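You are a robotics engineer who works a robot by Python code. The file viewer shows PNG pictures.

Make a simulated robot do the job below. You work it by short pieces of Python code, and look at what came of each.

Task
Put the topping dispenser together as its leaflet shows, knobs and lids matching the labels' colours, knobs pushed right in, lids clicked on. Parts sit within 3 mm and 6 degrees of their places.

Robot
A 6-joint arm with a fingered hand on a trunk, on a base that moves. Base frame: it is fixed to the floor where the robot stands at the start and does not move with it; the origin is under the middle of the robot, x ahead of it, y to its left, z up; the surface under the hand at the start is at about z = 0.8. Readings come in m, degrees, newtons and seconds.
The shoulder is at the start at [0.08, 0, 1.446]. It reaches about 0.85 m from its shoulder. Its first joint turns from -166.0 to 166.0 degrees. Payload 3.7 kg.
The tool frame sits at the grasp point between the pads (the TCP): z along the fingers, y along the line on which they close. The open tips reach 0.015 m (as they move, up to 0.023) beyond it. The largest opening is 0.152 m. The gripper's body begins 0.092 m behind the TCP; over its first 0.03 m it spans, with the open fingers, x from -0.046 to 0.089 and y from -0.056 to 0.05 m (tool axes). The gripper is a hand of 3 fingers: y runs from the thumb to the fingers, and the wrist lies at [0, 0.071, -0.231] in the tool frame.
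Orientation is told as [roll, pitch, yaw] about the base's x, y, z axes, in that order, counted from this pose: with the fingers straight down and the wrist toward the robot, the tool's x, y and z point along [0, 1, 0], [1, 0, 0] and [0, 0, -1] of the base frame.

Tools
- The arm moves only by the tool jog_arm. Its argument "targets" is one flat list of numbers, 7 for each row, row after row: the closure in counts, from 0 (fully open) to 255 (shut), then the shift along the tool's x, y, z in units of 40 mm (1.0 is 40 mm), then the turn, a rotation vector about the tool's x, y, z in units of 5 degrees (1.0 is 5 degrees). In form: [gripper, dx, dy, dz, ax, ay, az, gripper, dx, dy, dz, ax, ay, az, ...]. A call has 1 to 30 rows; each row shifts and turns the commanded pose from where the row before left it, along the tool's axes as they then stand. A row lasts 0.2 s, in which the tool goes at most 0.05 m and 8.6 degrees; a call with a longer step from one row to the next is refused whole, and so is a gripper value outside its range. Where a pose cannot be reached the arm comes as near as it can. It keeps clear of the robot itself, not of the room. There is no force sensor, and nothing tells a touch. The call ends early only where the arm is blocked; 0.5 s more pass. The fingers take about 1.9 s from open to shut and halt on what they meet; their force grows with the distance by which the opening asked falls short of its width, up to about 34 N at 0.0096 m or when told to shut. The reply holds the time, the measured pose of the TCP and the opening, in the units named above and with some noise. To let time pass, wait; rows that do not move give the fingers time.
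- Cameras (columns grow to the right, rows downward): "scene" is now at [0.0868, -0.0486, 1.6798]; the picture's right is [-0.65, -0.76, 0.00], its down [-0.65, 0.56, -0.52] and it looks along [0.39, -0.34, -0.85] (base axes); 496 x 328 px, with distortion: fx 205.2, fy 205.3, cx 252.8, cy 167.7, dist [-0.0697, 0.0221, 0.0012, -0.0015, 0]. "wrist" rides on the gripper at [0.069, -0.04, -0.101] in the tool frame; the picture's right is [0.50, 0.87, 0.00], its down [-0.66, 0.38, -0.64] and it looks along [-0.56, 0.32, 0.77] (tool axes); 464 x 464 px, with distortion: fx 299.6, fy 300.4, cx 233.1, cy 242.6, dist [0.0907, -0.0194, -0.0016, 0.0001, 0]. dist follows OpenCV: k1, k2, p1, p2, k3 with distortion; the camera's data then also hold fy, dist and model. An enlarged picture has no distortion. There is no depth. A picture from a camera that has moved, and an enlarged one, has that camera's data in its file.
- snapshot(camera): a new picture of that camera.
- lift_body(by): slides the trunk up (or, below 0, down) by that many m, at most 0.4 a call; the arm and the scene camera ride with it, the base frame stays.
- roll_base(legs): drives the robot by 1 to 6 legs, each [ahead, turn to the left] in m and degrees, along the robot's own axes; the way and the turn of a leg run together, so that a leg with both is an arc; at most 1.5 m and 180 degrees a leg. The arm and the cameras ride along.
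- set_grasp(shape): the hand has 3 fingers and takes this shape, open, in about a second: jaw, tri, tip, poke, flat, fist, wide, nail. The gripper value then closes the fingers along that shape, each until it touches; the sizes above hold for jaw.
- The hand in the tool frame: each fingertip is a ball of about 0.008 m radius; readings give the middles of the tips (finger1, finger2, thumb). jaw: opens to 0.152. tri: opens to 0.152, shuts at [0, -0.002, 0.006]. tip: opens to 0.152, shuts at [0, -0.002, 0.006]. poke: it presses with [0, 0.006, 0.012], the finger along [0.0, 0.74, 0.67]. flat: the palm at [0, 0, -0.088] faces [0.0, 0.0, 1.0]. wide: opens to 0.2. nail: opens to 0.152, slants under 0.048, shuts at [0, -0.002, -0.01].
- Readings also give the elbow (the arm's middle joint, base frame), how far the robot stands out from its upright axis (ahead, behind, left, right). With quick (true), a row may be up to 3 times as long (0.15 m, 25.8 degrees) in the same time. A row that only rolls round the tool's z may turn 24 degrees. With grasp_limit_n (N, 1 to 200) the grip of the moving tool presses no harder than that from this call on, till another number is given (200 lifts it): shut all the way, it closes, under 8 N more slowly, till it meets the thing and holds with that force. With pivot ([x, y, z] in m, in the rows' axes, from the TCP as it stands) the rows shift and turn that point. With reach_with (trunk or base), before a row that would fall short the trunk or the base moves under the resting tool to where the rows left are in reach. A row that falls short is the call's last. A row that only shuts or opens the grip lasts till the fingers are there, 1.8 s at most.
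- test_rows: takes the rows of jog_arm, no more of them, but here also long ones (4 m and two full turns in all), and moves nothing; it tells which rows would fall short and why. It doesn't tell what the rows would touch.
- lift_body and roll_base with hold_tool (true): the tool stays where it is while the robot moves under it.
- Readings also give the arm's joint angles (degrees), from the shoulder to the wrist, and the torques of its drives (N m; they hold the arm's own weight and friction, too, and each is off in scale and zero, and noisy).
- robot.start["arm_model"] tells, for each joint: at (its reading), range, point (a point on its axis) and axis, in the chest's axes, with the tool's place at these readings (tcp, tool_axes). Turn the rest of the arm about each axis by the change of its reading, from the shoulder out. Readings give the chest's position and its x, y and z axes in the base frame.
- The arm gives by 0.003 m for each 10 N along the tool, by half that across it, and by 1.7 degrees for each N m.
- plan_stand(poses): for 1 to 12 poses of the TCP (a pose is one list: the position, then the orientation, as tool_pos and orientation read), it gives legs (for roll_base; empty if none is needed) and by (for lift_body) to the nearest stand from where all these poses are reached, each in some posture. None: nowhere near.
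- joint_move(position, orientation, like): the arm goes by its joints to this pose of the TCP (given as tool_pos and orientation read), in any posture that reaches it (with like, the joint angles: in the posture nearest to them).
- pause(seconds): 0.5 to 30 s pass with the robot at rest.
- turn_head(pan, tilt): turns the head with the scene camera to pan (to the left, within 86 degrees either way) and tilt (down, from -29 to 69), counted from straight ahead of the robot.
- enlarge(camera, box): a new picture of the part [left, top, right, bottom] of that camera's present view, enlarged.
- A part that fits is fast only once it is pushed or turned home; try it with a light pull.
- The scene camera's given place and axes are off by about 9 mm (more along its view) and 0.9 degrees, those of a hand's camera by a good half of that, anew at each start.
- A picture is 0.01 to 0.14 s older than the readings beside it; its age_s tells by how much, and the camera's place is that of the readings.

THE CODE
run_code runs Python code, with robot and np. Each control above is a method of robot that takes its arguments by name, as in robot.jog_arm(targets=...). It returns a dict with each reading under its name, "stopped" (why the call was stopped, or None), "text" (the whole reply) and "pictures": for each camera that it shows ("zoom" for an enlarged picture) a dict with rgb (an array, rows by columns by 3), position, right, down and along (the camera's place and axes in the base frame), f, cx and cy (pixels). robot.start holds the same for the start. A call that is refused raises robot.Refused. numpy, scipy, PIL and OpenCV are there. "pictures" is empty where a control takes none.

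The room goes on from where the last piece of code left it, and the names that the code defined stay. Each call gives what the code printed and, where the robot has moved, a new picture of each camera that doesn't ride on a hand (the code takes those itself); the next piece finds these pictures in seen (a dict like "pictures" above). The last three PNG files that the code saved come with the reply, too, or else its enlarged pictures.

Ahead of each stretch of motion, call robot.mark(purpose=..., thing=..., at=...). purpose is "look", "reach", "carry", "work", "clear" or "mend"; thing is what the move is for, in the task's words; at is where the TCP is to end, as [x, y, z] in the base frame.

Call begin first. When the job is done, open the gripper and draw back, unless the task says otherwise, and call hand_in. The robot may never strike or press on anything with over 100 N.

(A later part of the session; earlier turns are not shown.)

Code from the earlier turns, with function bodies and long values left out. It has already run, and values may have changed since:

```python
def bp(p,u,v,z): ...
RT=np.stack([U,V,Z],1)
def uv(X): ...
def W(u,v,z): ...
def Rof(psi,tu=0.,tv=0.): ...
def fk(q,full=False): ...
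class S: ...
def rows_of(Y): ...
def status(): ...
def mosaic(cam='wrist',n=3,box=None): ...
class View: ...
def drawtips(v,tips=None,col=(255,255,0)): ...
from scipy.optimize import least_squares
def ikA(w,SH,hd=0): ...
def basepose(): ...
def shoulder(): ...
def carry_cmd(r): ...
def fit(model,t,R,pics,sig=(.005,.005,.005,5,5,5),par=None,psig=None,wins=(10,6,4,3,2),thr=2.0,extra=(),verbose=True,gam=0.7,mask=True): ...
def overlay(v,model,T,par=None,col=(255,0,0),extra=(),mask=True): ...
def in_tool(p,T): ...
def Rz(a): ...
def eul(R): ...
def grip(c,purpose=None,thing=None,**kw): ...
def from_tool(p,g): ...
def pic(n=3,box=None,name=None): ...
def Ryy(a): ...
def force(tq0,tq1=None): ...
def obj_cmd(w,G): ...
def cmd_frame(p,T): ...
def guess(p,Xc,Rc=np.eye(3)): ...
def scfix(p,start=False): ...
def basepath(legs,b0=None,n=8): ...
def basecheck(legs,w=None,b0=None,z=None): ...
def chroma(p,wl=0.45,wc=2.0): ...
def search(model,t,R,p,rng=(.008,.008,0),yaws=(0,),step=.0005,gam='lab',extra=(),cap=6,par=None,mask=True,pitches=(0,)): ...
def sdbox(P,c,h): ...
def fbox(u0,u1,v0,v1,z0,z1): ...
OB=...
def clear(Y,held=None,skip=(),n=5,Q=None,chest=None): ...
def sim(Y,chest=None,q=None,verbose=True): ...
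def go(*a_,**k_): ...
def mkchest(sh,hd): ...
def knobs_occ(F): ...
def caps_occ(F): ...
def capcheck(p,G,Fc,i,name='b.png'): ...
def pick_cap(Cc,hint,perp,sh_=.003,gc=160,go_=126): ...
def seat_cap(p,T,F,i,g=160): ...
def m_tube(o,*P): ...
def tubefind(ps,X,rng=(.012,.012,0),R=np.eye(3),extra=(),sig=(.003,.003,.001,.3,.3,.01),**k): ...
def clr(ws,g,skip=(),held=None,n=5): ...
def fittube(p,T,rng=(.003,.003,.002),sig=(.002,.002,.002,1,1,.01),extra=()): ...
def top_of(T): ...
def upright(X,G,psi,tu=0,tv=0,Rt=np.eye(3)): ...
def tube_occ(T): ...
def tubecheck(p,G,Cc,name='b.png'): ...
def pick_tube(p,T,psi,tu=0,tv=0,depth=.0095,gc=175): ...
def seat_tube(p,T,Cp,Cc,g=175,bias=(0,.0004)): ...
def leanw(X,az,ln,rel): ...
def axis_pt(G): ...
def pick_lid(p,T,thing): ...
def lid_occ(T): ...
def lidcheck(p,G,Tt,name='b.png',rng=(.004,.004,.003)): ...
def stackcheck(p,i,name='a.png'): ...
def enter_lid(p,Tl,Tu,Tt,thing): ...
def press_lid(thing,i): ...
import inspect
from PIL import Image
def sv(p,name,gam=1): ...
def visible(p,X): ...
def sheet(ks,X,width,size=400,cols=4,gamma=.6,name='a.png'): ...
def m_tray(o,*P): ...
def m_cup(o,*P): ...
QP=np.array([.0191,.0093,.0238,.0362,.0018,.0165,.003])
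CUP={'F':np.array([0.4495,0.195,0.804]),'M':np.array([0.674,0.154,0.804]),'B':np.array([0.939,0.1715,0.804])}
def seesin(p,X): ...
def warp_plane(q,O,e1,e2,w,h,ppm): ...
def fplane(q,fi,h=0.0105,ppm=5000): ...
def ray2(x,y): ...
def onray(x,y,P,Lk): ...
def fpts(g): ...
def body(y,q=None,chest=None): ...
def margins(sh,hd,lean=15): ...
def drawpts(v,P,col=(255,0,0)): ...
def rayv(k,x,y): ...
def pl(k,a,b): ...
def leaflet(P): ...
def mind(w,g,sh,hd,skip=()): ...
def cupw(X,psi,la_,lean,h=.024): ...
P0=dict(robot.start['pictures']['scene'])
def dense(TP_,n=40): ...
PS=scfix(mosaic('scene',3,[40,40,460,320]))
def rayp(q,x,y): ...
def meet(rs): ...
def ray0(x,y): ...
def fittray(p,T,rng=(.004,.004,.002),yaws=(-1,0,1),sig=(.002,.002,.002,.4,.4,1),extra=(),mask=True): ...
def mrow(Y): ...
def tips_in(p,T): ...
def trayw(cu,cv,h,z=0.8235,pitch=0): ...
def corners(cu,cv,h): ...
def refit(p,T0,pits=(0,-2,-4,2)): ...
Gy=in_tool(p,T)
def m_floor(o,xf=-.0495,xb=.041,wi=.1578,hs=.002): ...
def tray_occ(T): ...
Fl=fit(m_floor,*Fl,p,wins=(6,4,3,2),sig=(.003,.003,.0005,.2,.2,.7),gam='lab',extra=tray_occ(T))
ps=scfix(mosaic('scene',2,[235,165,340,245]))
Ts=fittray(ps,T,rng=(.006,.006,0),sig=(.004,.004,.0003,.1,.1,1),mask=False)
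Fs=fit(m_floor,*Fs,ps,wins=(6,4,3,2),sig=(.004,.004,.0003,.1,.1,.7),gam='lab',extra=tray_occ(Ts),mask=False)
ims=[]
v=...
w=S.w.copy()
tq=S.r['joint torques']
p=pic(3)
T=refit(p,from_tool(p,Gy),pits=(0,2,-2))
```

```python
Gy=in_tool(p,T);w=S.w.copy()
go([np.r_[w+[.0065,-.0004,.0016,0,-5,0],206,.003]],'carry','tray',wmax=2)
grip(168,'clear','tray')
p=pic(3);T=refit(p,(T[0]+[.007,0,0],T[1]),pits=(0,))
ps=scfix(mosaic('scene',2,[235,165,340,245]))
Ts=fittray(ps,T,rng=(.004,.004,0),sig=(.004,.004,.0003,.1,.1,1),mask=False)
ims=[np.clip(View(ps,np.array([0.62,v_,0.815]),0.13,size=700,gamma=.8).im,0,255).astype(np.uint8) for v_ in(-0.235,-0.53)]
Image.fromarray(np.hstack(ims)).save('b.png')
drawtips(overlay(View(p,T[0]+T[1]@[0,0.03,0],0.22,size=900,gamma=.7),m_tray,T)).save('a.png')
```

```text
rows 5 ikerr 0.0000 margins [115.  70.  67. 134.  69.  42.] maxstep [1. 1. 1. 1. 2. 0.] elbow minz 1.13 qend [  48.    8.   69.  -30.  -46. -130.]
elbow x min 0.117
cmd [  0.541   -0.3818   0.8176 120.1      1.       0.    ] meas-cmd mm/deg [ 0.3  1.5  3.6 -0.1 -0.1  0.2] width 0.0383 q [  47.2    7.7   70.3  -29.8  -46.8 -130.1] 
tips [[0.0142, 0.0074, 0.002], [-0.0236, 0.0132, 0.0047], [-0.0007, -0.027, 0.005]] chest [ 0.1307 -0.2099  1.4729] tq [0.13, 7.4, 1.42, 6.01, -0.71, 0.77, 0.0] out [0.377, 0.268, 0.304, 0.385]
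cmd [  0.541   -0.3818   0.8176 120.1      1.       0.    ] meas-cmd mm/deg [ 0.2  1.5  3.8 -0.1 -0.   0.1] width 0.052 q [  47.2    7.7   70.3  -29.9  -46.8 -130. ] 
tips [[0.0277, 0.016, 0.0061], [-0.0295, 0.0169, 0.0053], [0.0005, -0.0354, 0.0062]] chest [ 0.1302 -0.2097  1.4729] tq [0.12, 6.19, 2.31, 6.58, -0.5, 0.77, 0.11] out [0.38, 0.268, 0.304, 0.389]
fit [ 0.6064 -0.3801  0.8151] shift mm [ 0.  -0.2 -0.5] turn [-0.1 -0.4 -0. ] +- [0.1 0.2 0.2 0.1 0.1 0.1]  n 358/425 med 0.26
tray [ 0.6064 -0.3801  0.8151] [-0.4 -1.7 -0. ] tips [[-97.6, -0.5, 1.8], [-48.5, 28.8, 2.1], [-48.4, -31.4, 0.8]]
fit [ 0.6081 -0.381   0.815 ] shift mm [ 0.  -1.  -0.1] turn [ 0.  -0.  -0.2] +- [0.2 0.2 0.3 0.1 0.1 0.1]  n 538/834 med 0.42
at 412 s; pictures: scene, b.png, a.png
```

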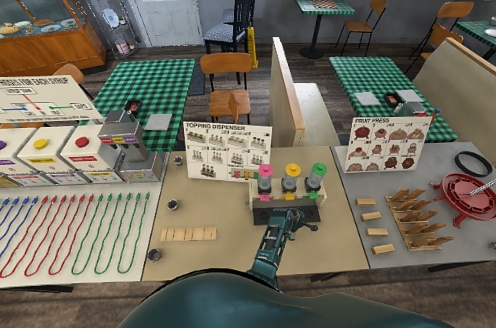

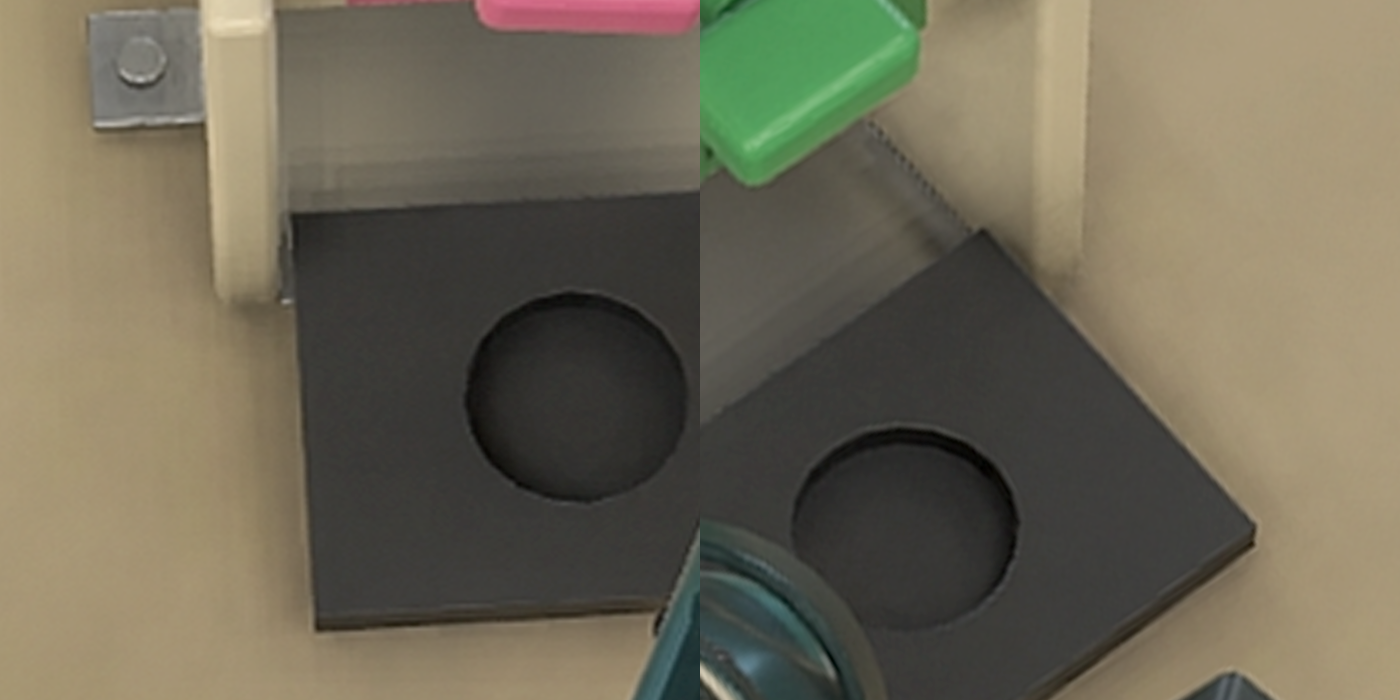

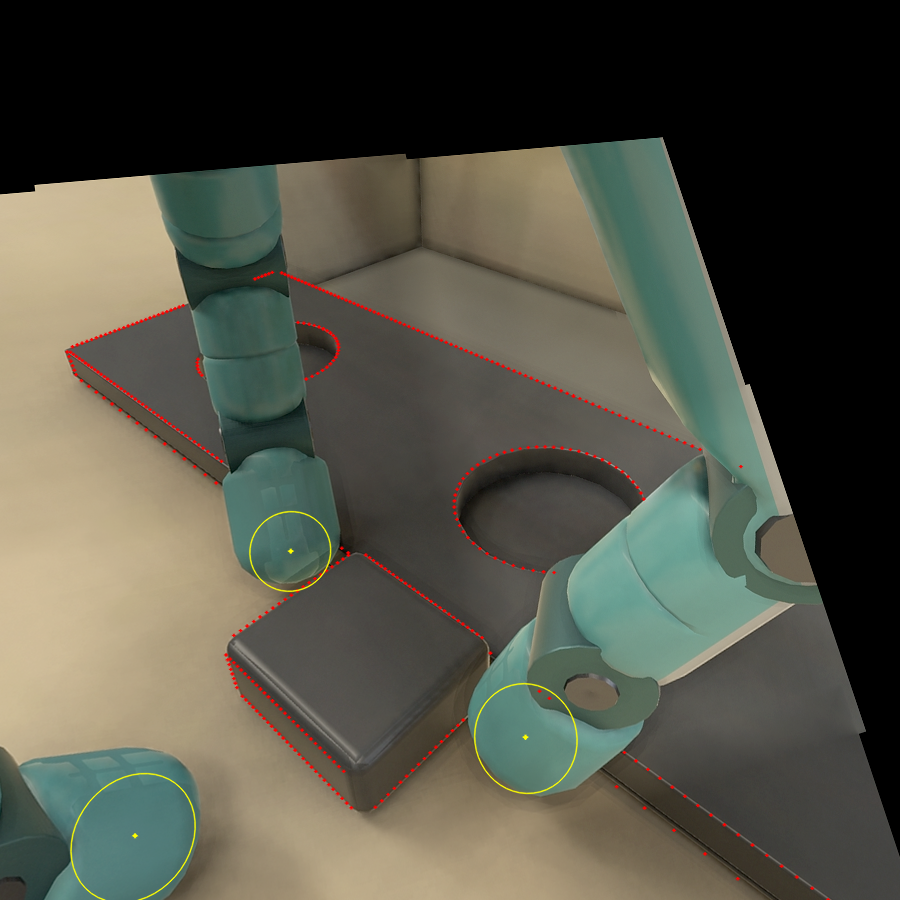

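```python
TY=(np.array([0.6065,-0.3815,0.8152]),Ryy(-1.3));print(eul(TY[1]))
OB['tray']=fbox(.5665,.6465,-.5375,-.2255,.8,.816);OB['handle']=fbox(.5345,.5665,-.3995,-.3635,.8,.8195)
def leaflet(P):
    a=np.array([.840,.108,.804]);b=np.array([.775,-.317,.804]);c=np.array([.9875,.090,1.06]);e1=(b-a)/np.linalg.norm(b-a);e2=c-a-e1*((c-a)@e1);h=np.linalg.norm(e2);e2/=h;R=np.stack([e1,e2,np.cross(e1,e2)],1)
    return sdbox((P-a)@R,np.array([.215,h/2,0]),np.array([.215,h/2,.004]))
OB['leaflet']=leaflet
bu,bv,hd=0.378,-0.16,5
res=[]
for z in(1.36,1.32,1.28):
  sh=np.array([bu+.08*np.cos(np.radians(hd)),bv+.08*np.sin(np.radians(hd)),z])
  for lean in(12,18,24):
    for la_ in(-20,-10,0,10,20,30):
        for psi in(90,100,110,120,130,140,150):
            w=cupw(CUP['B'],psi,la_,lean);R=RT.T@Rof(*w[3:])
            a=mind(w,150,sh,hd,('table','cupB'))
            if a[0]<3: continue
            b=mind(w+[-.012,0.003,.025,0,0,0],150,sh,hd,('table','cupB'));b2=mind(w+[-.035,0.006,.045,0,0,0],150,sh,hd,('table','cupB'));c=min(a[1],b[1],b2[1])
            res.append((round(c[0]*1e3),c[1],c[2],z,lean,la_,psi,round(min(a[0],b[0],b2[0]))))
res.sort(reverse=True)
for r_ in res[:25]: print(r_)
```

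```text
[ 0.  -1.3  0. ]
(8, 'soda', 'finger', 1.32, 24, 0, 130, 17)
(8, 'soda', 'finger', 1.28, 24, 0, 130, 19)
(7, 'tower', 'wrist', 1.32, 24, 10, 120, 19)
(7, 'tower', 'wrist', 1.28, 24, 10, 120, 14)
(4, 'leaflet', 'finger', 1.36, 24, 20, 120, 11)
(4, 'leaflet', 'finger', 1.32, 24, 20, 120, 20)
(4, 'leaflet', 'finger', 1.28, 24, 20, 120, 15)
(4, 'leaflet', 'cam', 1.36, 24, 10, 130, 8)
(4, 'leaflet', 'cam', 1.32, 24, 10, 130, 24)
(4, 'leaflet', 'cam', 1.28, 24, 10, 130, 20)
(3, 'soda', 'finger', 1.32, 24, -10, 130, 4)
(3, 'soda', 'finger', 1.28, 24, -10, 130, 18)
(1, 'soda', 'finger', 1.32, 24, -10, 140, 13)
(1, 'soda', 'finger', 1.28, 24, -10, 140, 23)
(1, 'leaflet', 'cam', 1.36, 24, 30, 120, 20)
(1, 'leaflet', 'cam', 1.36, 18, 30, 120, 5)
(1, 'leaflet', 'cam', 1.32, 24, 30, 120, 21)
(1, 'leaflet', 'cam', 1.32, 18, 30, 120, 18)
(1, 'leaflet', 'cam', 1.28, 24, 30, 120, 15)
(1, 'leaflet', 'cam', 1.28, 18, 30, 120, 13)
(0, 'tower', 'wrist', 1.32, 24, 0, 120, 9)
(0, 'tower', 'wrist', 1.28, 24, 0, 120, 13)
(0, 'soda', 'finger', 1.28, 24, -20, 130, 8)
(0, 'leaflet', 'cam', 1.36, 24, 0, 140, 4)
(0, 'leaflet', 'cam', 1.32, 24, 0, 140, 26)
at 412 s; pictures: none, as the robot has not moved
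```

```python
near={k:OB[k] for k in('leaflet','soda','tower','nozzle','col','wedge')}
def hand_d(w,g,obs):
    C,rad,nm=body(np.r_[w,g],None,None);rad=rad-np.array([.004 if n=='cam' else 0 for n in nm])
    return min(((f(C)-rad).min(),o,nm[int(np.argmin(f(C)-rad))]) for o,f in obs.items())
res=[];sh=np.array([bu+.08*np.cos(np.radians(hd)),bv+.08*np.sin(np.radians(hd)),1.32])
for lean in(16,20,24):
    for la_ in(-5,0,5,10,15,20):
        for psi in(115,120,125,130,135,140):
            w=cupw(CUP['B'],psi,la_,lean);m=ikA(w,sh[None],hd)[1][0]
            if m<5: continue
            c0=hand_d(w,156,near);best=None
            for dv in(0,.004,.008):
                for du in(-.006,-.012):
                    c=min(hand_d(w+[du*k,dv*k,.02*k,0,0,0],156,near) for k in(0,.5,1,1.5))
                    if best is None or c[0]>best[0][0]: best=(c,du,dv)
            res.append((round(best[0][0]*1e3,1),best[0][1:],best[1:],'final',round(c0[0]*1e3),c0[1:],lean,la_,psi,round(m)))
res.sort(reverse=True)
for L_ in(16,20,24):
    for r_ in [x for x in res if x[6]==L_][:5]: print(r_)
```

```text
(np.float64(-0.3), ('tower', 'wrist'), (-0.006, 0), 'final', 0, ('tower', 'wrist'), 16, 15, 130, 19)
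(np.float64(-1.1), ('tower', 'wrist'), (-0.006, 0), 'final', -1, ('tower', 'wrist'), 16, 20, 125, 18)
(np.float64(-1.8), ('leaflet', 'cam'), (-0.006, 0), 'final', -2, ('leaflet', 'cam'), 16, 20, 130, 23)
(np.float64(-3.1), ('leaflet', 'cam'), (-0.006, 0), 'final', -3, ('leaflet', 'cam'), 16, 10, 135, 21)
(np.float64(-3.2), ('tower', 'wrist'), (-0.006, 0), 'final', -3, ('tower', 'wrist'), 16, 5, 135, 17)
(np.float64(5.1), ('leaflet', 'cam'), (-0.006, 0), 'final', 5, ('leaflet', 'cam'), 20, 20, 125, 27)
(np.float64(5.1), ('leaflet', 'cam'), (-0.006, 0), 'final', 5, ('leaflet', 'cam'), 20, 10, 130, 23)
(np.float64(5.0), ('tower', 'wrist'), (-0.006, 0), 'final', 5, ('tower', 'wrist'), 20, 15, 125, 23)
(np.float64(4.5), ('tower', 'wrist'), (-0.006, 0), 'final', 5, ('tower', 'wrist'), 20, 20, 120, 23)
(np.float64(4.4), ('tower', 'wrist'), (-0.006, 0), 'final', 4, ('tower', 'wrist'), 20, 0, 135, 18)
(np.float64(12.0), ('leaflet', 'cam'), (-0.006, 0), 'final', 12, ('leaflet', 'cam'), 24, 10, 125, 25)
(np.float64(11.2), ('soda', 'finger'), (-0.006, 0), 'final', 11, ('soda', 'finger'), 24, 0, 130, 17)
(np.float64(10.6), ('leaflet', 'palm'), (-0.006, 0.004), 'final', 11, ('leaflet', 'palm'), 24, 15, 120, 27)
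(np.float64(10.3), ('leaflet', 'cam'), (-0.006, 0), 'final', 10, ('leaflet', 'cam'), 24, 5, 130, 23)
(np.float64(9.6), ('tower', 'wrist'), (-0.006, 0), 'final', 10, ('tower', 'wrist'), 24, 5, 125, 19)
at 412 s; pictures: none, as the robot has not moved
```

```python
PARK=[np.array([0.588,v_,0.8148]) for v_ in(-0.2765,-0.3815,-0.4865)]
def shof(b,z): return np.array([b[0]+.08*np.cos(np.radians(b[2])),b[1]+.08*np.sin(np.radians(b[2])),z])
for b in [(0.378,-0.16,5),(0.36,-0.16,10)]:
  for z in(1.47,1.40,1.36,1.33):
    sh=shof(b,z);L=['B:%d'%ikA(cupw(CUP['B'],127,8,24),sh[None],b[2])[1][0]]
    for lean,rho in((24,119),(16,110)):
      for i in range(3):
        best=None
        for la_ in(0,-10,-20,-30,-40):
            w=cupw(PARK[i],la_+rho,la_,lean);a=mind(w,160,sh,b[2],('table','tray','handle'));a2=mind(w+[-.02,0,.035,0,0,0],160,sh,b[2],('table','tray','handle'))
            c=min(a[1],a2[1]);m=min(a[0],a2[0])
            if c[0]>.008 and(best is None or m>best[0]): best=(m,la_,c[0])
        L.append('%d/%d:'%(lean,i)+('m%d la%d c%d'%(best[0],best[1],best[2]*1e3) if best else '-'))
    print(b,z,' | '.join(L))
```

```text
(0.378, -0.16, 5) 1.47 B:-62 | 24/0:m28 la0 c15 | 24/1:m38 la0 c27 | 24/2:m34 la0 c17 | 16/0:- | 16/1:m20 la-20 c9 | 16/2:m11 la0 c12
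(0.378, -0.16, 5) 1.4 B:-19 | 24/0:m17 la0 c15 | 24/1:m25 la0 c27 | 24/2:m28 la-40 c8 | 16/0:- | 16/1:m18 la-20 c9 | 16/2:m8 la-20 c9
(0.378, -0.16, 5) 1.36 B:3 | 24/0:m9 la0 c15 | 24/1:m17 la0 c27 | 24/2:m23 la-40 c8 | 16/0:- | 16/1:m11 la-20 c9 | 16/2:m9 la-20 c9
(0.378, -0.16, 5) 1.33 B:19 | 24/0:m2 la0 c15 | 24/1:m11 la0 c27 | 24/2:m17 la-40 c8 | 16/0:- | 16/1:m5 la-20 c9 | 16/2:m9 la-20 c9
(0.36, -0.16, 10) 1.47 B:-69 | 24/0:m29 la0 c15 | 24/1:m38 la-40 c8 | 24/2:m40 la-40 c8 | 16/0:- | 16/1:m29 la-20 c9 | 16/2:m13 la-20 c9
(0.36, -0.16, 10) 1.4 B:-25 | 24/0:m17 la0 c15 | 24/1:m22 la-30 c15 | 24/2:m33 la-40 c8 | 16/0:- | 16/1:m21 la-20 c9 | 16/2:m13 la-20 c9
(0.36, -0.16, 10) 1.36 B:-3 | 24/0:m9 la0 c15 | 24/1:m13 la-30 c15 | 24/2:m25 la-40 c8 | 16/0:- | 16/1:m13 la-20 c9 | 16/2:m13 la-20 c9
(0.36, -0.16, 10) 1.33 B:12 | 24/0:m2 la0 c15 | 24/1:m8 la0 c27 | 24/2:m19 la-40 c8 | 16/0:- | 16/1:m7 la-20 c9 | 16/2:m13 la-20 c9
at 412 s; pictures: none, as the robot has not moved
```

```python
b0=basepose();bt=np.array([0.382,-0.162]);ch=bt-b0[:2];cd=np.degrees(np.arctan2(ch[1],ch[0]));dth=2*(cd-b0[2]);Ls=np.linalg.norm(ch)*np.radians(dth/2)/np.sin(np.radians(dth/2))
legs=[[round(float(Ls),3),round(float(dth),1)]];print(legs);basecheck(legs)
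b1=np.r_[bt,b0[2]+dth];sh1=shof(b1,1.473)
az=np.degrees(np.arctan2(*(CUP['M'][:2]-sh1[:2])[::-1]));print(az)
wp=cupw(CUP['M'],az+118,az,22);wp[:3]+=[-.018,-.026,.075]
def ride(w,ba,bb):
    d=bb[2]-ba[2];R2=Rz(d)[:2,:2];return np.r_[bb[:2]+R2@(w[:2]-ba[:2]),w[2],w[3]+d,R2@w[4:6]]
w0=ride(wp,b1,np.array(b0));print(wp,w0)
w=S.w.copy()
wps=[np.r_[w+[-.004,0,.025,0,0,0],168,.015],[0.50,-0.30,0.885,128,5,-1,162],[0.46,-0.10,0.905,152,11,8,156],[0.39,0.07,0.908,178,9,17,152],np.r_[w0,150]]
Y=go(wps,'reach','cup',dry=True,blend=.8);clear(Y,n=6,skip=('handle','tray'));mrow(Y)
B=basepath(legs,None);print([round(min((f(body(np.r_[ride(w0,np.array(b0),b_),150])[0])-body(np.r_[ride(w0,np.array(b0),b_),150])[1]).min() for f in OB.values()),3) for b_ in B[::max(1,len(B)//8)]])
```

```text
[[0.258, -23.0]]
end [ 0.382 -0.162 -0.795] shoulder [ 0.462 -0.163  1.473] column to table edge 0.054 base to leg 0.029
56.229135912661114
[  0.6548   0.1261   0.9086 174.2291  12.2292  18.2879] [  0.269    0.162    0.9086 197.1793   4.1302  21.6088]
rows 20 ikerr 0.0000 margins [ 92.  44.  32. 116.  46.  36.] maxstep [10.  6. 10.  3.  3.  6.] elbow minz 1.13 qend [-72. -10. 103. -48. -69. -87.]
elbow x min -0.012
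clear: ['table/finger -2@0', 'k1/palm 31@0', 'k1/finger 55@2', 'k1/wrist 57@0', 'top/palm 58@0', 'k0/finger 60@3']
[41, 41, 38, 36, 36, 37, 39, 37, 35, 33, 32, 32, 32, 33, 34, 36, 38, 39, 41, 43, 43]
[np.float64(0.106), np.float64(0.086), np.float64(0.064), np.float64(0.06), np.float64(0.052), np.float64(0.063), np.float64(0.064), np.float64(0.061), np.float64(0.056)]
at 412 s; pictures: none, as the robot has not moved
```

```python
wps=[np.r_[w+[-.004,0,.025,0,0,0],168,.015],[0.525,-0.29,0.885,128,5,-1,162],[0.52,-0.10,0.905,152,11,8,156],[0.43,0.085,0.908,178,9,17,152],np.r_[w0,150]]
Y=go(wps,'reach','cup',dry=True,blend=.8);clear(Y,n=6,skip=('handle','tray'));mrow(Y)
Q,E=sim(Y,verbose=False);ex=[fk(q_,True)[2][2][0] for q_ in Q];print(np.round(ex,3))
if min(ex)>0.0 and np.max(E)<1e-3:
    go(wps,'reach','cup',blend=.8)
    p=pic(2);sv(p,'a.png',.7)
```

```text
rows 21 ikerr 0.0000 margins [ 92.  52.  38. 116.  46.  38.] maxstep [8. 5. 8. 2. 3. 4.] elbow minz 1.13 qend [-72. -10. 103. -48. -69. -87.]
elbow x min 0.033
clear: ['table/finger -2@0', 'k1/palm 31@0', 'k0/finger 46@7', 'k1/finger 48@4', 'k0/palm 54@4', 'k1/wrist 57@0']
[41, 41, 38, 37, 38, 40, 42, 42, 40, 39, 39, 38, 38, 38, 39, 40, 41, 41, 41, 42, 43, 43]
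[0.135 0.133 0.129 0.118 0.101 0.084 0.069 0.058 0.048 0.043 0.04  0.036 0.033 0.036 0.042 0.051 0.054 0.055 0.059 0.065 0.071 0.072]
rows 21 ikerr 0.0000 margins [ 92.  52.  38. 116.  46.  38.] maxstep [8. 5. 8. 2. 3. 4.] elbow minz 1.13 qend [-72. -10. 103. -48. -69. -87.]
elbow x min 0.033
cmd [  0.269    0.162    0.9086 197.1793   4.1302  21.6088] meas-cmd mm/deg [-1.   1.6  1.8  0.  -0.1 -0.2] width 0.0606 q [-72.5  -9.6 103.1 -48.3 -69.3 -87.3] 
tips [[0.0344, 0.0196, 0.0062], [-0.0334, 0.0186, 0.006], [0.0001, -0.0394, 0.0063]] chest [ 0.1304 -0.2098  1.4729] tq [0.77, 3.54, 1.87, 6.5, -0.81, 0.74, 0.08] out [0.336, 0.268, 0.351, 0.304]
a.png (850, 855, 3) wrist [0.319 0.073 0.988]
at 417 s; pictures: scene, a.png
```

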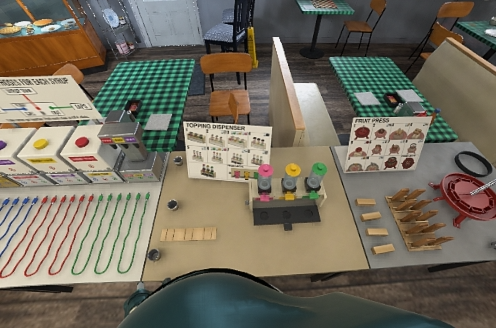

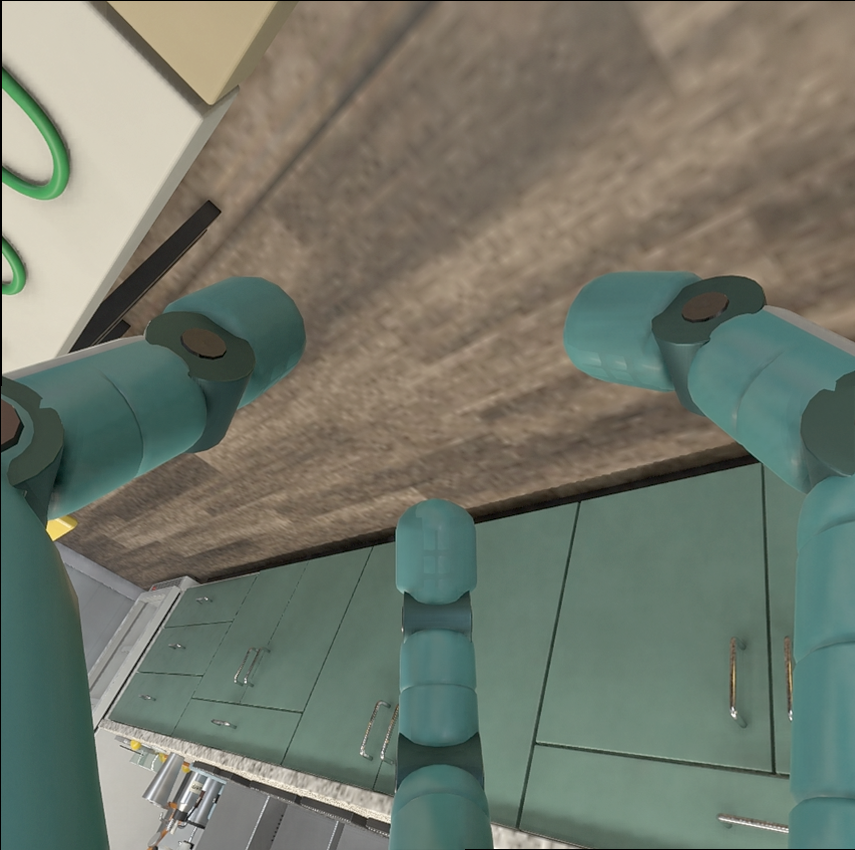

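```python
def onz(q,x,y,z):
    o,d=rayp(q,x,y);return (o+d*(z-o[2])/d[2]).round(3)
print('neighbour left-table foot',onz(p,210,201,0),onz(p,221,211,0))
print('table corners',onz(PS,1070,742,.804),onz(PS,360,779,.804),onz(p,208,103,.804))
v=View(PS,np.array([0.40,-0.70,0.1]),0.4,size=700,gamma=.6);v.save('a.png')
v2=View(PS,np.array([0.40,0.2,0.1]),0.5,size=700,gamma=.6);v2.save('b.png')
print(uv(bp(P0,770/2.5,548/2.5,0)),uv(bp(P0,789/2.5,546/2.5,0)))
```

```text
neighbour left-table foot [0.431 1.146 0.   ] [0.402 1.145 0.   ]
table corners [ 0.343 -0.689  0.804] [0.346 0.232 0.804] [0.359 0.236 0.804]
[ 0.3871 -0.6506  0.    ] [ 0.3668 -0.7131  0.    ]
at 417 s; pictures: a.png, b.png
```

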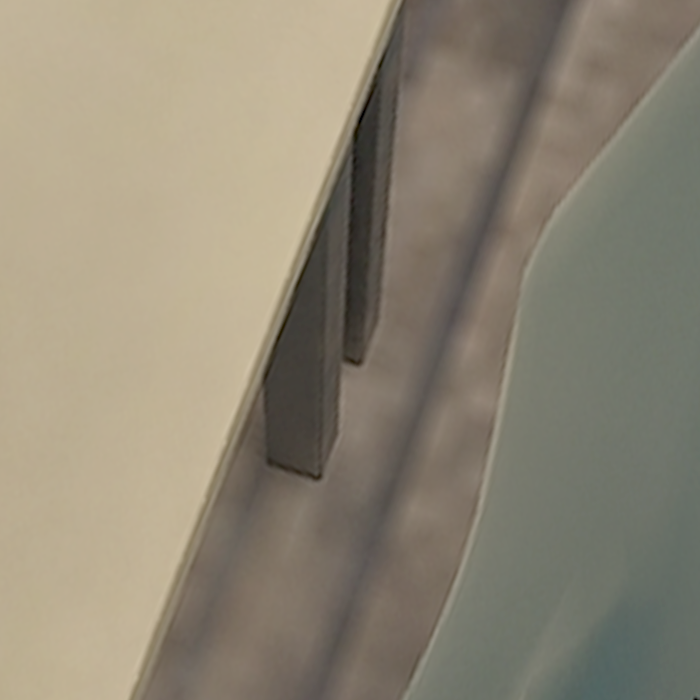

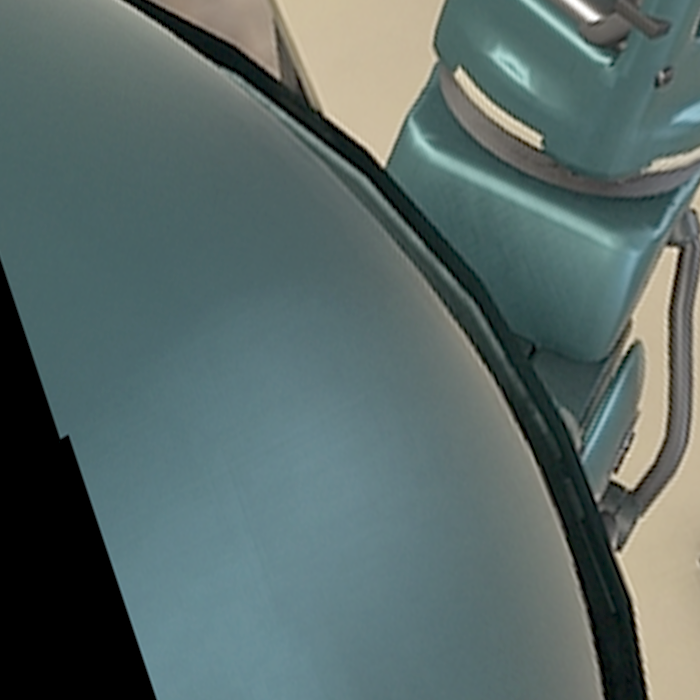

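```python
robot.mark(purpose='reach',thing='cup',at=[float(x) for x in W(*wp[:3])])
r=robot.roll_base(legs=legs);print(r['stopped']);carry_cmd(r);status();print(basepose(),shoulder());S.stand='C'
def fitcup(p,T,rng=(.006,.006,.002),sig=(.002,.002,.002,.3,.3,.01),extra=(),mask=True):
    chroma(p,wl=1.2,wc=2.0);T=search(m_cup,T[0],T[1],p,rng,step=.0007,extra=extra,mask=mask)
    return fit(m_cup,*T,p,wins=(7,5,4,3,2),sig=sig,gam='lab',extra=extra,mask=mask)
p=pic(3);T=fitcup(p,guess(p,CUP['M']),rng=(.012,.012,0),sig=(.003,.003,.0015,.3,.3,.01));print(cmd_frame(p,T)[0])
drawtips(overlay(View(p,T[0]+[0,0,.03],0.2,size=900,gamma=.8),m_cup,T)).save('a.png')
```

```text
None
cmd [  0.6587   0.1251   0.9093 173.9326  12.3169  18.2235] meas-cmd mm/deg [ 0.2  0.9  0.4  0.1 -0.3 -0.1] width 0.0607 q [-72.3  -9.7 103.3 -48.1 -69.1 -87.5] 
tips [[0.0344, 0.0196, 0.0062], [-0.0334, 0.0186, 0.006], [0.0001, -0.0394, 0.0063]] chest [ 0.3847 -0.1617  1.4737] tq [0.59, 1.98, 1.85, 6.44, -0.89, 0.63, 0.03] out [0.336, 0.268, 0.35, 0.304]
[ 0.3847 -0.1617 -1.0409] [ 0.4647 -0.1632  1.4737]
fit [0.6751 0.1541 0.8042] shift mm [ 0.1  0.4 -1. ] turn [ 0.  -0.2  0. ] +- [0.2 0.4 0.5 0.2 0.2 0. ]  n 180/228 med 0.29
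[0.6775 0.155  0.803 ]
at 419 s; pictures: scene, a.png
```

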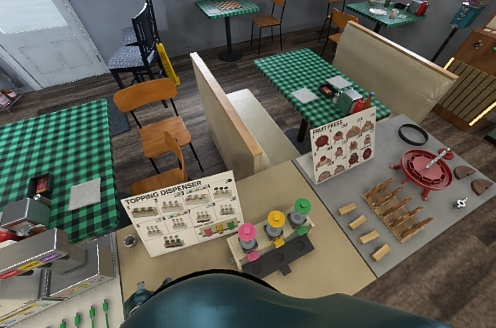

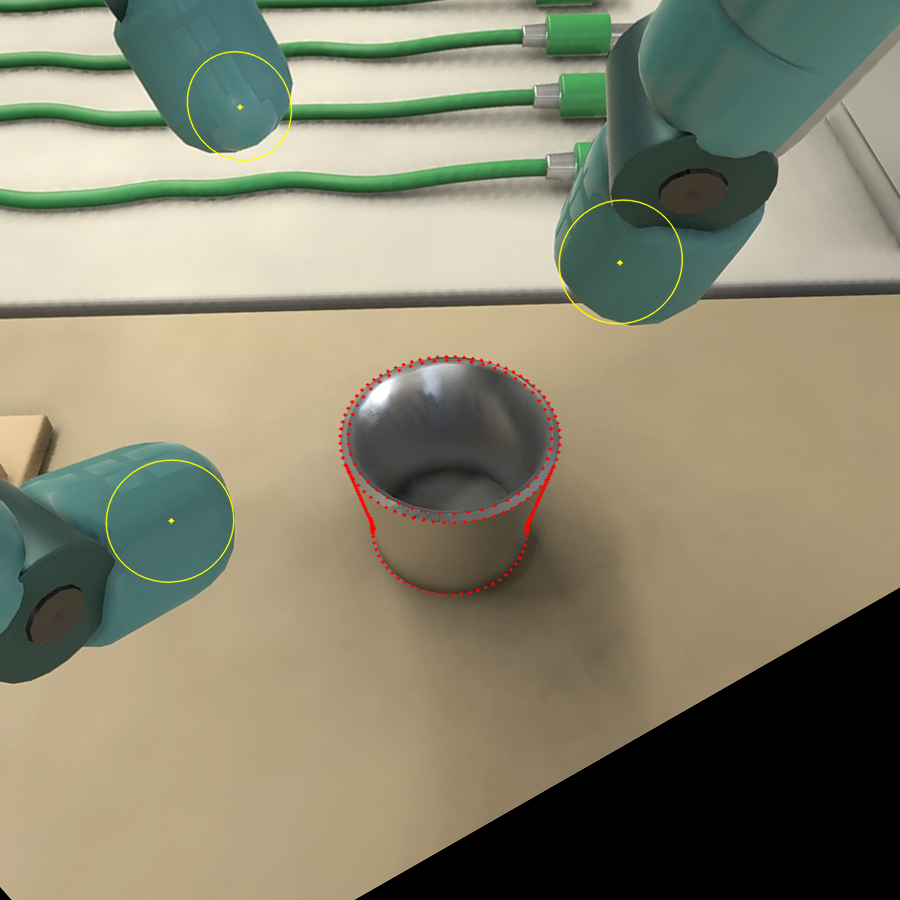

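```python
def cone_d(P,X):
    r=np.hypot(*(P[:,:2]-X[:2]).T);z=P[:,2]-X[2];zz=np.linspace(0,QP[3],37);rr=np.interp(zz,[0,QP[1],QP[3]],[QP[0],QP[0],QP[2]])
    return np.min(np.hypot(np.maximum(r[:,None]-rr,0),z[:,None]-zz),axis=1)
def cupgap(Y,X):
    out=[]
    for y in Y:
        C,rad,nm=body(y);k=[i for i,n in enumerate(nm) if n=='finger'];out.append(round(float((cone_d(C[k],X)-rad[k]).min()*1e3),1))
    return out
def reach_cup(p,T,psi,la_,lean,h=.0225,dry=False,off=(0,0)):
    Cc=cmd_frame(p,T);g=cupw(Cc[0],psi,la_,lean,h);e=np.array([np.cos(np.radians(la_)),np.sin(np.radians(la_)),0]);g[:3]+=e*.001;tq=S.r['joint torques']
    wps=[np.r_[g+np.r_[-e*.005+[off[0],off[1],.026],0,0,0],150,.016],np.r_[g+np.r_[-e*.002+[0,0,.010],0,0,0],152,.01],np.r_[g,163,.007]]
    Y=go(wps,'reach','cup',dry=True,blend=.5);print('gap to cup',cupgap(Y,Cc[0]));clear(Y,skip=('cupM','cupF','cupB'),n=5)
    if dry: return
    go(wps,'reach','cup',blend=.5);print(force(tq))
    a=pic(3,box=[70,20,430,400]);T=fitcup(a,guess(a,*Cc),rng=(.004,.004,.003));print('tips',tips_in(a,T).tolist(),'radii',np.hypot(*tips_in(a,T)[:,:2].T).round(1))
    drawtips(overlay(View(a,T[0]+[0,0,.02],0.11,size=700,gamma=.8),m_cup,T)).save('a.png');return a,T
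la_=56;p,T=reach_cup(p,T,174,la_,22)
```

```text
rows 8 ikerr 0.0000 margins [ 92.  57.  46. 109.  47.  86.] maxstep [0. 2. 5. 1. 2. 2.] elbow minz 1.13 qend [-71.  -1.  77. -55. -56. -73.]
elbow x min 0.073
gap to cup [59.2, 51.7, 36.9, 22.7, 11.1, 8.2, 5.7, 4.2, 4.1]
clear: ['table/finger -1@8', 'rack/finger 56@8', 'table/cam 90@8', 'table/palm 90@8', 'rack/palm 93@8']
rows 8 ikerr 0.0000 margins [ 92.  57.  46. 109.  47.  86.] maxstep [0. 2. 5. 1. 2. 2.] elbow minz 1.13 qend [-71.  -1.  77. -55. -56. -73.]
elbow x min 0.073
cmd [  0.6768   0.154    0.8311 174.      12.3022  18.2388] meas-cmd mm/deg [-0.6  0.8  0.7  0.1 -0.3 -0.1] width 0.0538 q [-70.7  -1.2  77.2 -54.8 -56.8 -73.1] 
tips [[0.0303, 0.0175, 0.0058], [-0.0296, 0.0166, 0.006], [0.0001, -0.0355, 0.0059]] chest [ 0.3846 -0.1613  1.4737] tq [0.52, 4.82, 1.52, 6.55, -0.85, 0.43, 0.05] out [0.352, 0.268, 0.378, 0.304]
[-1.9 -0.9 -0.3]
fit [0.674  0.1541 0.8033] shift mm [-0.2  0.3 -0.2] turn [-0.  -0.1  0. ] +- [0.1 0.3 0.2 0.2 0.2 0. ]  n 151/206 med 0.38
tips [[-18.6, -25.2, 9.4], [-13.5, 31.1, 29.2], [35.3, -3.8, 28.4]] radii [31.3 33.9 35.5]
at 421 s; pictures: scene, a.png
```

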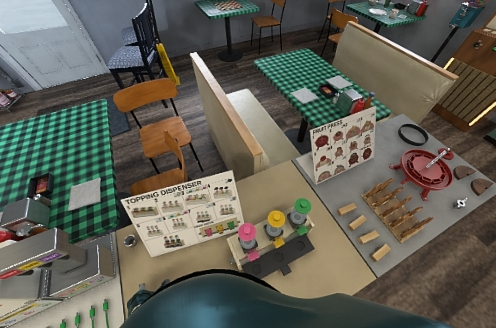

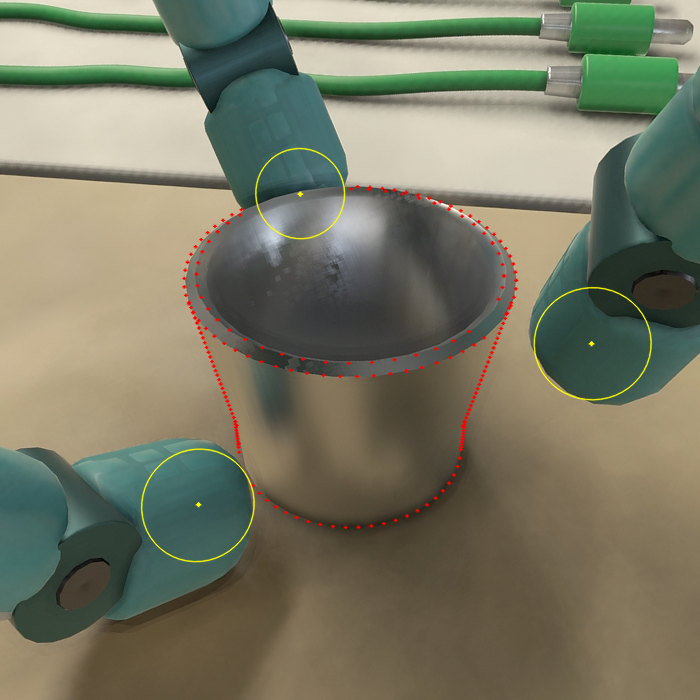

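```python
def close_cup(T,gc=192,lim=8):
    grip(gc,grasp_limit_n=lim)
    p=pic(3,box=[70,20,430,400]);T=fitcup(p,T,rng=(.003,.003,.002),sig=(.002,.002,.002,3,3,.01));G=in_tool(p,T);print('tips',tips_in(p,T).tolist(),'lean',np.degrees(T[1][:2,2]).round(1),T[0])
    drawtips(overlay(View(p,T[0]+[0,0,.02],0.11,size=700,gamma=.8),m_cup,T)).save('b.png');return p,T,G
p,T,GC=close_cup(T)
```

```text
cmd [  0.6768   0.154    0.8311 174.      12.3022  18.2388] meas-cmd mm/deg [-0.6  0.8  0.8  0.1 -0.3 -0.1] width 0.0441 q [-70.7  -1.1  77.1 -54.8 -56.8 -73.1] 
tips [[0.0253, 0.0142, 0.0071], [-0.0257, 0.0142, 0.0057], [-0.0004, -0.0294, 0.0057]] chest [ 0.3845 -0.1616  1.4737] tq [0.26, 4.88, 1.3, 5.83, -0.96, 0.48, 0.14] out [0.349, 0.268, 0.376, 0.304]
fit [0.6745 0.1549 0.8036] shift mm [0.7 0.3 0.9] turn [ 1.4 -0.8  0. ] +- [0.1 0.3 0.2 0.2 0.3 0. ]  n 102/152 med 0.52
tips [[-15.1, -21.1, 11.0], [-11.6, 26.9, 27.9], [29.2, -2.7, 27.2]] lean [-0.7 -1.1] [0.6745 0.1549 0.8036]
at 422 s; pictures: scene, b.png
```

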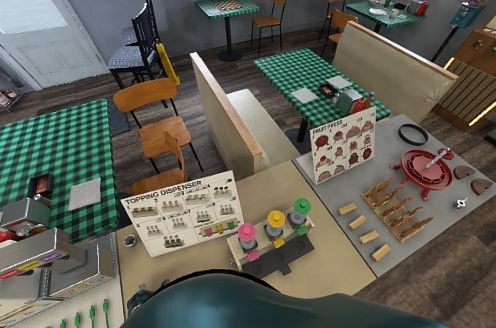

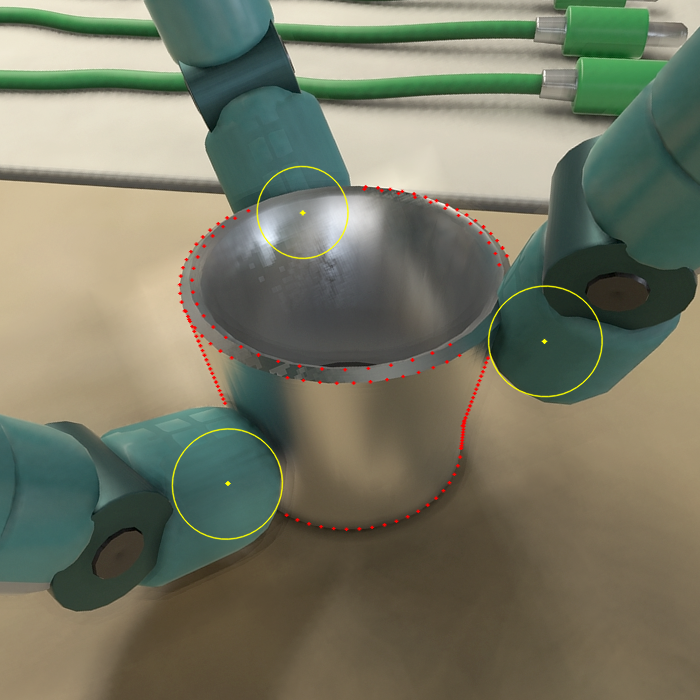

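```python
HC=[(0,0,.012,.021),(0,0,.022,.025)]
OB.pop('cupM',None)
import time
def evalY(Y,held=None,skip=(),sh=None,hd=None):
    sh=shoulder() if sh is None else sh;hd=basepose()[2] if hd is None else hd;ch=mkchest(sh,hd);out=[];Q=[];Cs=[];Rs=[]
    for y in Y:
        q,m=ikA(y[:6],sh[None],hd);q=q[0];C,rad,nm=body(y,q,ch)
        if held is not None:
            t,R=obj_cmd(y,held[0]);C=np.vstack([C,t+np.array([h[:3] for h in held[1]])@R.T]);rad=np.r_[rad,[h[3] for h in held[1]]]
        Cs.append(C);out.append((m[0],fk(q,True)[2][2][0]));Q.append(q)
    A=np.vstack(Cs);d=np.min([f(A) for o,f in OB.items() if o not in skip],axis=0).reshape(len(Y),-1)-rad
    return np.array(out),d.min(1),np.array(Q)
def optpath(wa,wb,init,g,held=None,skip=(),N=22,mmin=10,cmin=.02,emin=.005,it=25,sh=None,hd=None):
    K=len(init);s=np.linspace(0,1,K+2);ss=np.linspace(0,1,N);sc=np.array([.03,.03,.03,12,8,8])
    from scipy.interpolate import CubicSpline
    def mk(x): return np.c_[CubicSpline(s,np.vstack([wa,x.reshape(K,6)*sc,wb]),bc_type='natural')(ss),np.full(N,g)]
    Y0=mk((np.array(init,float)/sc).ravel());o,d0,_=evalY(Y0[[0,-1]],held,skip,sh,hd);cm=np.minimum(cmin,np.minimum(d0[0]+ss*.15,d0[1]+(1-ss)*.15))
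    def res(x):
        Y=mk(x);o,d,Q=evalY(Y,held,skip,sh,hd);dY=np.diff(Y[:,:6],axis=0)/sc;dQ=(np.diff(Q,axis=0)+180)%360-180
        return np.r_[dY.ravel(),dQ.ravel()/14,np.diff(dY,axis=0).ravel()*2,np.maximum(0,mmin-o[:,0])*.8,np.maximum(0,emin-o[:,1])*300,np.maximum(0,cm-d)*600]
    t0=time.time();r=least_squares(res,(np.array(init,float)/sc).ravel(),diff_step=None,max_nfev=it,x_scale=1.0);Y=mk(r.x);o,d,Q=evalY(Y,held,skip,sh,hd)
    print('opt %.0fs margin %.0f elbow %.3f clear %.0f'%(time.time()-t0,o[:,0].min(),o[:,1].min(),d[1:-1].min()*1e3));return Y
for la_ in(0,-15,-30):
    e=upright(PARK[2]+[0,0,.008],GC,118+la_,22*np.cos(np.radians(la_)),22*np.sin(np.radians(la_)));o,d,Q=evalY([np.r_[e,192],np.r_[e,160]],skip=('tray','handle','table'));print(la_,e.round(3),o.round(3).tolist(),d.round(3),Q[0].round())
t0=time.time();evalY([np.r_[e,192]]*22,(GC,HC));print(time.time()-t0)
```

```text
0 [  0.587  -0.486   0.85  117.982  20.252   0.09 ] [[32.26, 0.08], [32.26, 0.08]] [0.02  0.015] [ 86.  -4.  -0.  85.  45. -47. 140.]
-15 [  0.587  -0.486   0.85  102.982  19.585  -5.155] [[8.38, 0.077], [8.38, 0.077]] [0.019 0.019] [ 81.  -9.  -0.  90.  30. -35. 164.]
-30 [  0.587  -0.486   0.85   87.982  17.584 -10.048] [[16.987, 0.071], [16.987, 0.071]] [0.013 0.01 ] [  74.  -11.   -0.   92.   -2.  -29. -155.]
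0.017584800720214844
at 422 s; pictures: none, as the robot has not moved
```

```python
def parkw(X,G,la_,rho,lean,dz): return upright(X+[0,0,dz],G,rho+la_,lean*np.cos(np.radians(la_)),lean*np.sin(np.radians(la_)))
e=parkw(PARK[2]+[-.005,0,0],GC,-30,118,22,.012);wa=S.w+[-.004,-.006,.035,0,0,0];wb=e+[-.016,0,.022,0,0,0]
init=[[0.67,0.02,0.90,135,12,5],[0.63,-0.12,0.90,85,5,-5],[0.55,-0.25,0.89,55,0,-12],[0.545,-0.39,0.89,70,10,-12]]
Yo=optpath(wa,wb,init,192,held=(GC,HC))
wps=[np.r_[wa,192,.018]]+[np.r_[y,.035] for y in Yo[1:]]+[np.r_[e,192,.012]]
Y=go(wps,'carry','cup',dry=True,blend=.6,wmax=7);clear(Y,held=(GC,HC),skip=('table','tray'),n=7);print(Yo[::3].round(3));Q,E=sim(Y,verbose=False);print(Q[::3].round())
```

```text
opt 14s margin 7 elbow -0.007 clear 16
rows 31 ikerr 0.0000 margins [ 85.  44.  28. 110.   8.  10.] maxstep [11.  3.  6. 11. 10. 11.] elbow minz 1.13 qend [  75.  -12.   93.    0.  -30. -158.]
elbow x min -0.009
clear: ['k2/finger 13@31', 'k0/palm 14@18', 't0/wrist 17@19', 'wallL/finger 18@16', 'top/finger 19@31', 'k2/palm 20@31', 'k0/finger 21@20']
[[  0.673   0.148   0.866 174.     12.302  18.239 192.   ]
 [  0.671   0.051   0.887 143.826  10.681   7.763 192.   ]
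 [  0.653  -0.025   0.876 120.004   0.544   5.973 192.   ]
 [  0.604  -0.101   0.869 100.939 -14.17   14.001 192.   ]
 [  0.535  -0.21    0.904  83.511 -20.144  21.265 192.   ]
 [  0.515  -0.333   0.911  74.166  -7.625   8.933 192.   ]
 [  0.535  -0.429   0.894  76.597   8.713  -6.213 192.   ]
 [  0.566  -0.486   0.876  87.982  17.584 -10.048 192.   ]]
[[ -71.   -1.    0.   77.  -55.  -56.  -73.]
 [ -71.   -5.    0.   89.  -51.  -64.  -80.]
 [ -68.   -7.    0.   98.  -47.  -83.  -77.]
 [ -60.   -9.    0.  103.  -42.  -97.  -74.]
 [ -45.  -12.    0.  105.  -31. -102.  -75.]
 [ -22.  -17.    0.  108.  -22. -105.  -87.]
 [  11.  -21.    0.  114.  -25. -107. -111.]
 [  41.  -21.    0.  119.  -32.  -96. -129.]
 [  62.  -22.    0.  118.  -28.  -70. -133.]
 [  76.  -17.    0.  106.   -7.  -41. -150.]
 [  76.  -12.    0.   94.    1.  -30. -159.]]
at 422 s; pictures: none, as the robot has not moved
```

```python
def optpath(wa,wb,init,g,held=None,skip=(),N=22,mmin=10,cmin=.02,emin=.005,it=25,sh=None,hd=None,wc=600,we=300,wm=.8,ramp=.15,low=()):
    K=len(init);s=np.linspace(0,1,K+2);ss=np.linspace(0,1,N);sc=np.array([.03,.03,.03,12,8,8])
    from scipy.interpolate import CubicSpline
    def mk(x): return np.c_[CubicSpline(s,np.vstack([wa,x.reshape(K,6)*sc,wb]),bc_type='natural')(ss),np.full(N,g)]
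    Y0=mk((np.array(init,float)/sc).ravel());o,d0,_=evalY(Y0[[0,-1]],held,skip,sh,hd);cm=np.minimum(cmin,np.minimum(d0[0]+ss*ramp,d0[1]+(1-ss)*ramp))
    def res(x):
        Y=mk(x);o,d,Q=evalY(Y,held,skip,sh,hd);dY=np.diff(Y[:,:6],axis=0)/sc;dQ=(np.diff(Q,axis=0)+180)%360-180
        return np.r_[dY.ravel(),dQ.ravel()/14,np.diff(dY,axis=0).ravel()*2,np.maximum(0,mmin-o[:,0])*wm,np.maximum(0,emin-o[:,1])*we,np.maximum(0,cm-d)*wc]
    t0=time.time();r=least_squares(res,(np.array(init,float)/sc).ravel(),max_nfev=it,x_scale=1.0);Y=mk(r.x);o,d,Q=evalY(Y,held,skip,sh,hd)
    print('opt %.0fs margin %.0f elbow %.3f clear %.0f'%(time.time()-t0,o[:,0].min(),o[:,1].min(),d[1:-1].min()*1e3));return Y
init=Yo[[3,7,10,14,17],:6]
Yo2=optpath(wa,wb,init,192,held=(GC,HC),cmin=.026,mmin=8,emin=0.,wc=1500,we=600,wm=1.5,it=35,N=26)
wps=[np.r_[wa,192,.018]]+[np.r_[y,.035] for y in Yo2[1:]]+[np.r_[e,192,.012]]
Y=go(wps,'carry','cup',dry=True,blend=.6,wmax=7);clear(Y,held=(GC,HC),skip=('table','tray'),n=7);print(Yo2[::3].round(3));Q,E=sim(Y,verbose=False);print(Q[::3].round())
```

```text
opt 18s margin 6 elbow -0.012 clear 23
rows 32 ikerr 0.0000 margins [ 85.  44.  27. 110.   6.  10.] maxstep [11.  3.  6. 11. 10. 11.] elbow minz 1.13 qend [  75.  -12.   93.    0.  -30. -158.]
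elbow x min -0.013
clear: ['k2/finger 13@32', 'top/finger 19@32', 'k2/palm 20@32', 'k0/palm 21@19', 't0/wrist 21@19', 'wallL/finger 25@16', 'c0/palm 26@18']
[[  0.673   0.148   0.866 174.     12.302  18.239 192.   ]
 [  0.673   0.08    0.886 152.424  12.054  10.175 192.   ]
 [  0.662   0.003   0.88  129.666   5.423   5.908 192.   ]
 [  0.634  -0.06    0.866 110.748  -6.972   9.25  192.   ]
 [  0.588  -0.109   0.88   97.85  -18.025  18.388 192.   ]
 [  0.527  -0.219   0.911  81.021 -19.036  20.864 192.   ]
 [  0.502  -0.335   0.919  71.328  -8.886  11.109 192.   ]
 [  0.525  -0.409   0.897  75.273   5.483  -3.336 192.   ]
 [  0.556  -0.468   0.881  84.511  15.071  -9.246 192.   ]]
[[ -71.   -1.    0.   77.  -55.  -56.  -73.]
 [ -71.   -5.    0.   89.  -51.  -64.  -80.]
 [ -68.   -7.    0.   98.  -47.  -83.  -77.]
 [ -60.  -10.    0.  103.  -41.  -95.  -74.]
 [ -45.  -13.    0.  104.  -31. -100.  -75.]
 [ -24.  -16.    0.  108.  -20. -105.  -86.]
 [   6.  -21.    0.  115.  -23. -109. -107.]
 [  38.  -22.    0.  119.  -32. -101. -128.]
 [  60.  -21.    0.  120.  -30.  -79. -135.]
 [  73.  -20.    0.  111.  -17.  -49. -142.]
 [  78.  -12.    0.   97.    4.  -32. -162.]]
at 422 s; pictures: none, as the robot has not moved
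```

```python
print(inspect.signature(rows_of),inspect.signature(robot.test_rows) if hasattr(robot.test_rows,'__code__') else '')
wps=[np.r_[wa,192,.02]]+[np.r_[y,.038] for y in Yo2[1:]]+[np.r_[e,192,.014]]
Y=go(wps,'carry','cup',dry=True,blend=.6,wmax=7.5);clear(Y,held=(GC,HC),skip=('table','tray'),n=5)
rows=np.array(rows_of(Y));print(rows.shape)
r=robot.test_rows(targets=[float(x) for x in np.ravel(rows)]);print(r['text'][:900])
```

```text
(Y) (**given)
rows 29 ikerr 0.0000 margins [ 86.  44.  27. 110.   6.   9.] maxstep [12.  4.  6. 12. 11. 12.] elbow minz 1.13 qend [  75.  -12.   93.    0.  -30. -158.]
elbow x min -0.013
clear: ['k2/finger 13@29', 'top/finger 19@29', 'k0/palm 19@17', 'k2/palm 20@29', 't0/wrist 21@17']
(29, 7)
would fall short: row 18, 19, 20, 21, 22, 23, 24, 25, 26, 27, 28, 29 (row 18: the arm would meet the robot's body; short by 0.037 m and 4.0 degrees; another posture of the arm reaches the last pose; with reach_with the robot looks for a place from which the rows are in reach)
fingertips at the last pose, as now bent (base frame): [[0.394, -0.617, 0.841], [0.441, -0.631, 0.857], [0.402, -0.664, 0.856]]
at 422 s; pictures: scene
```

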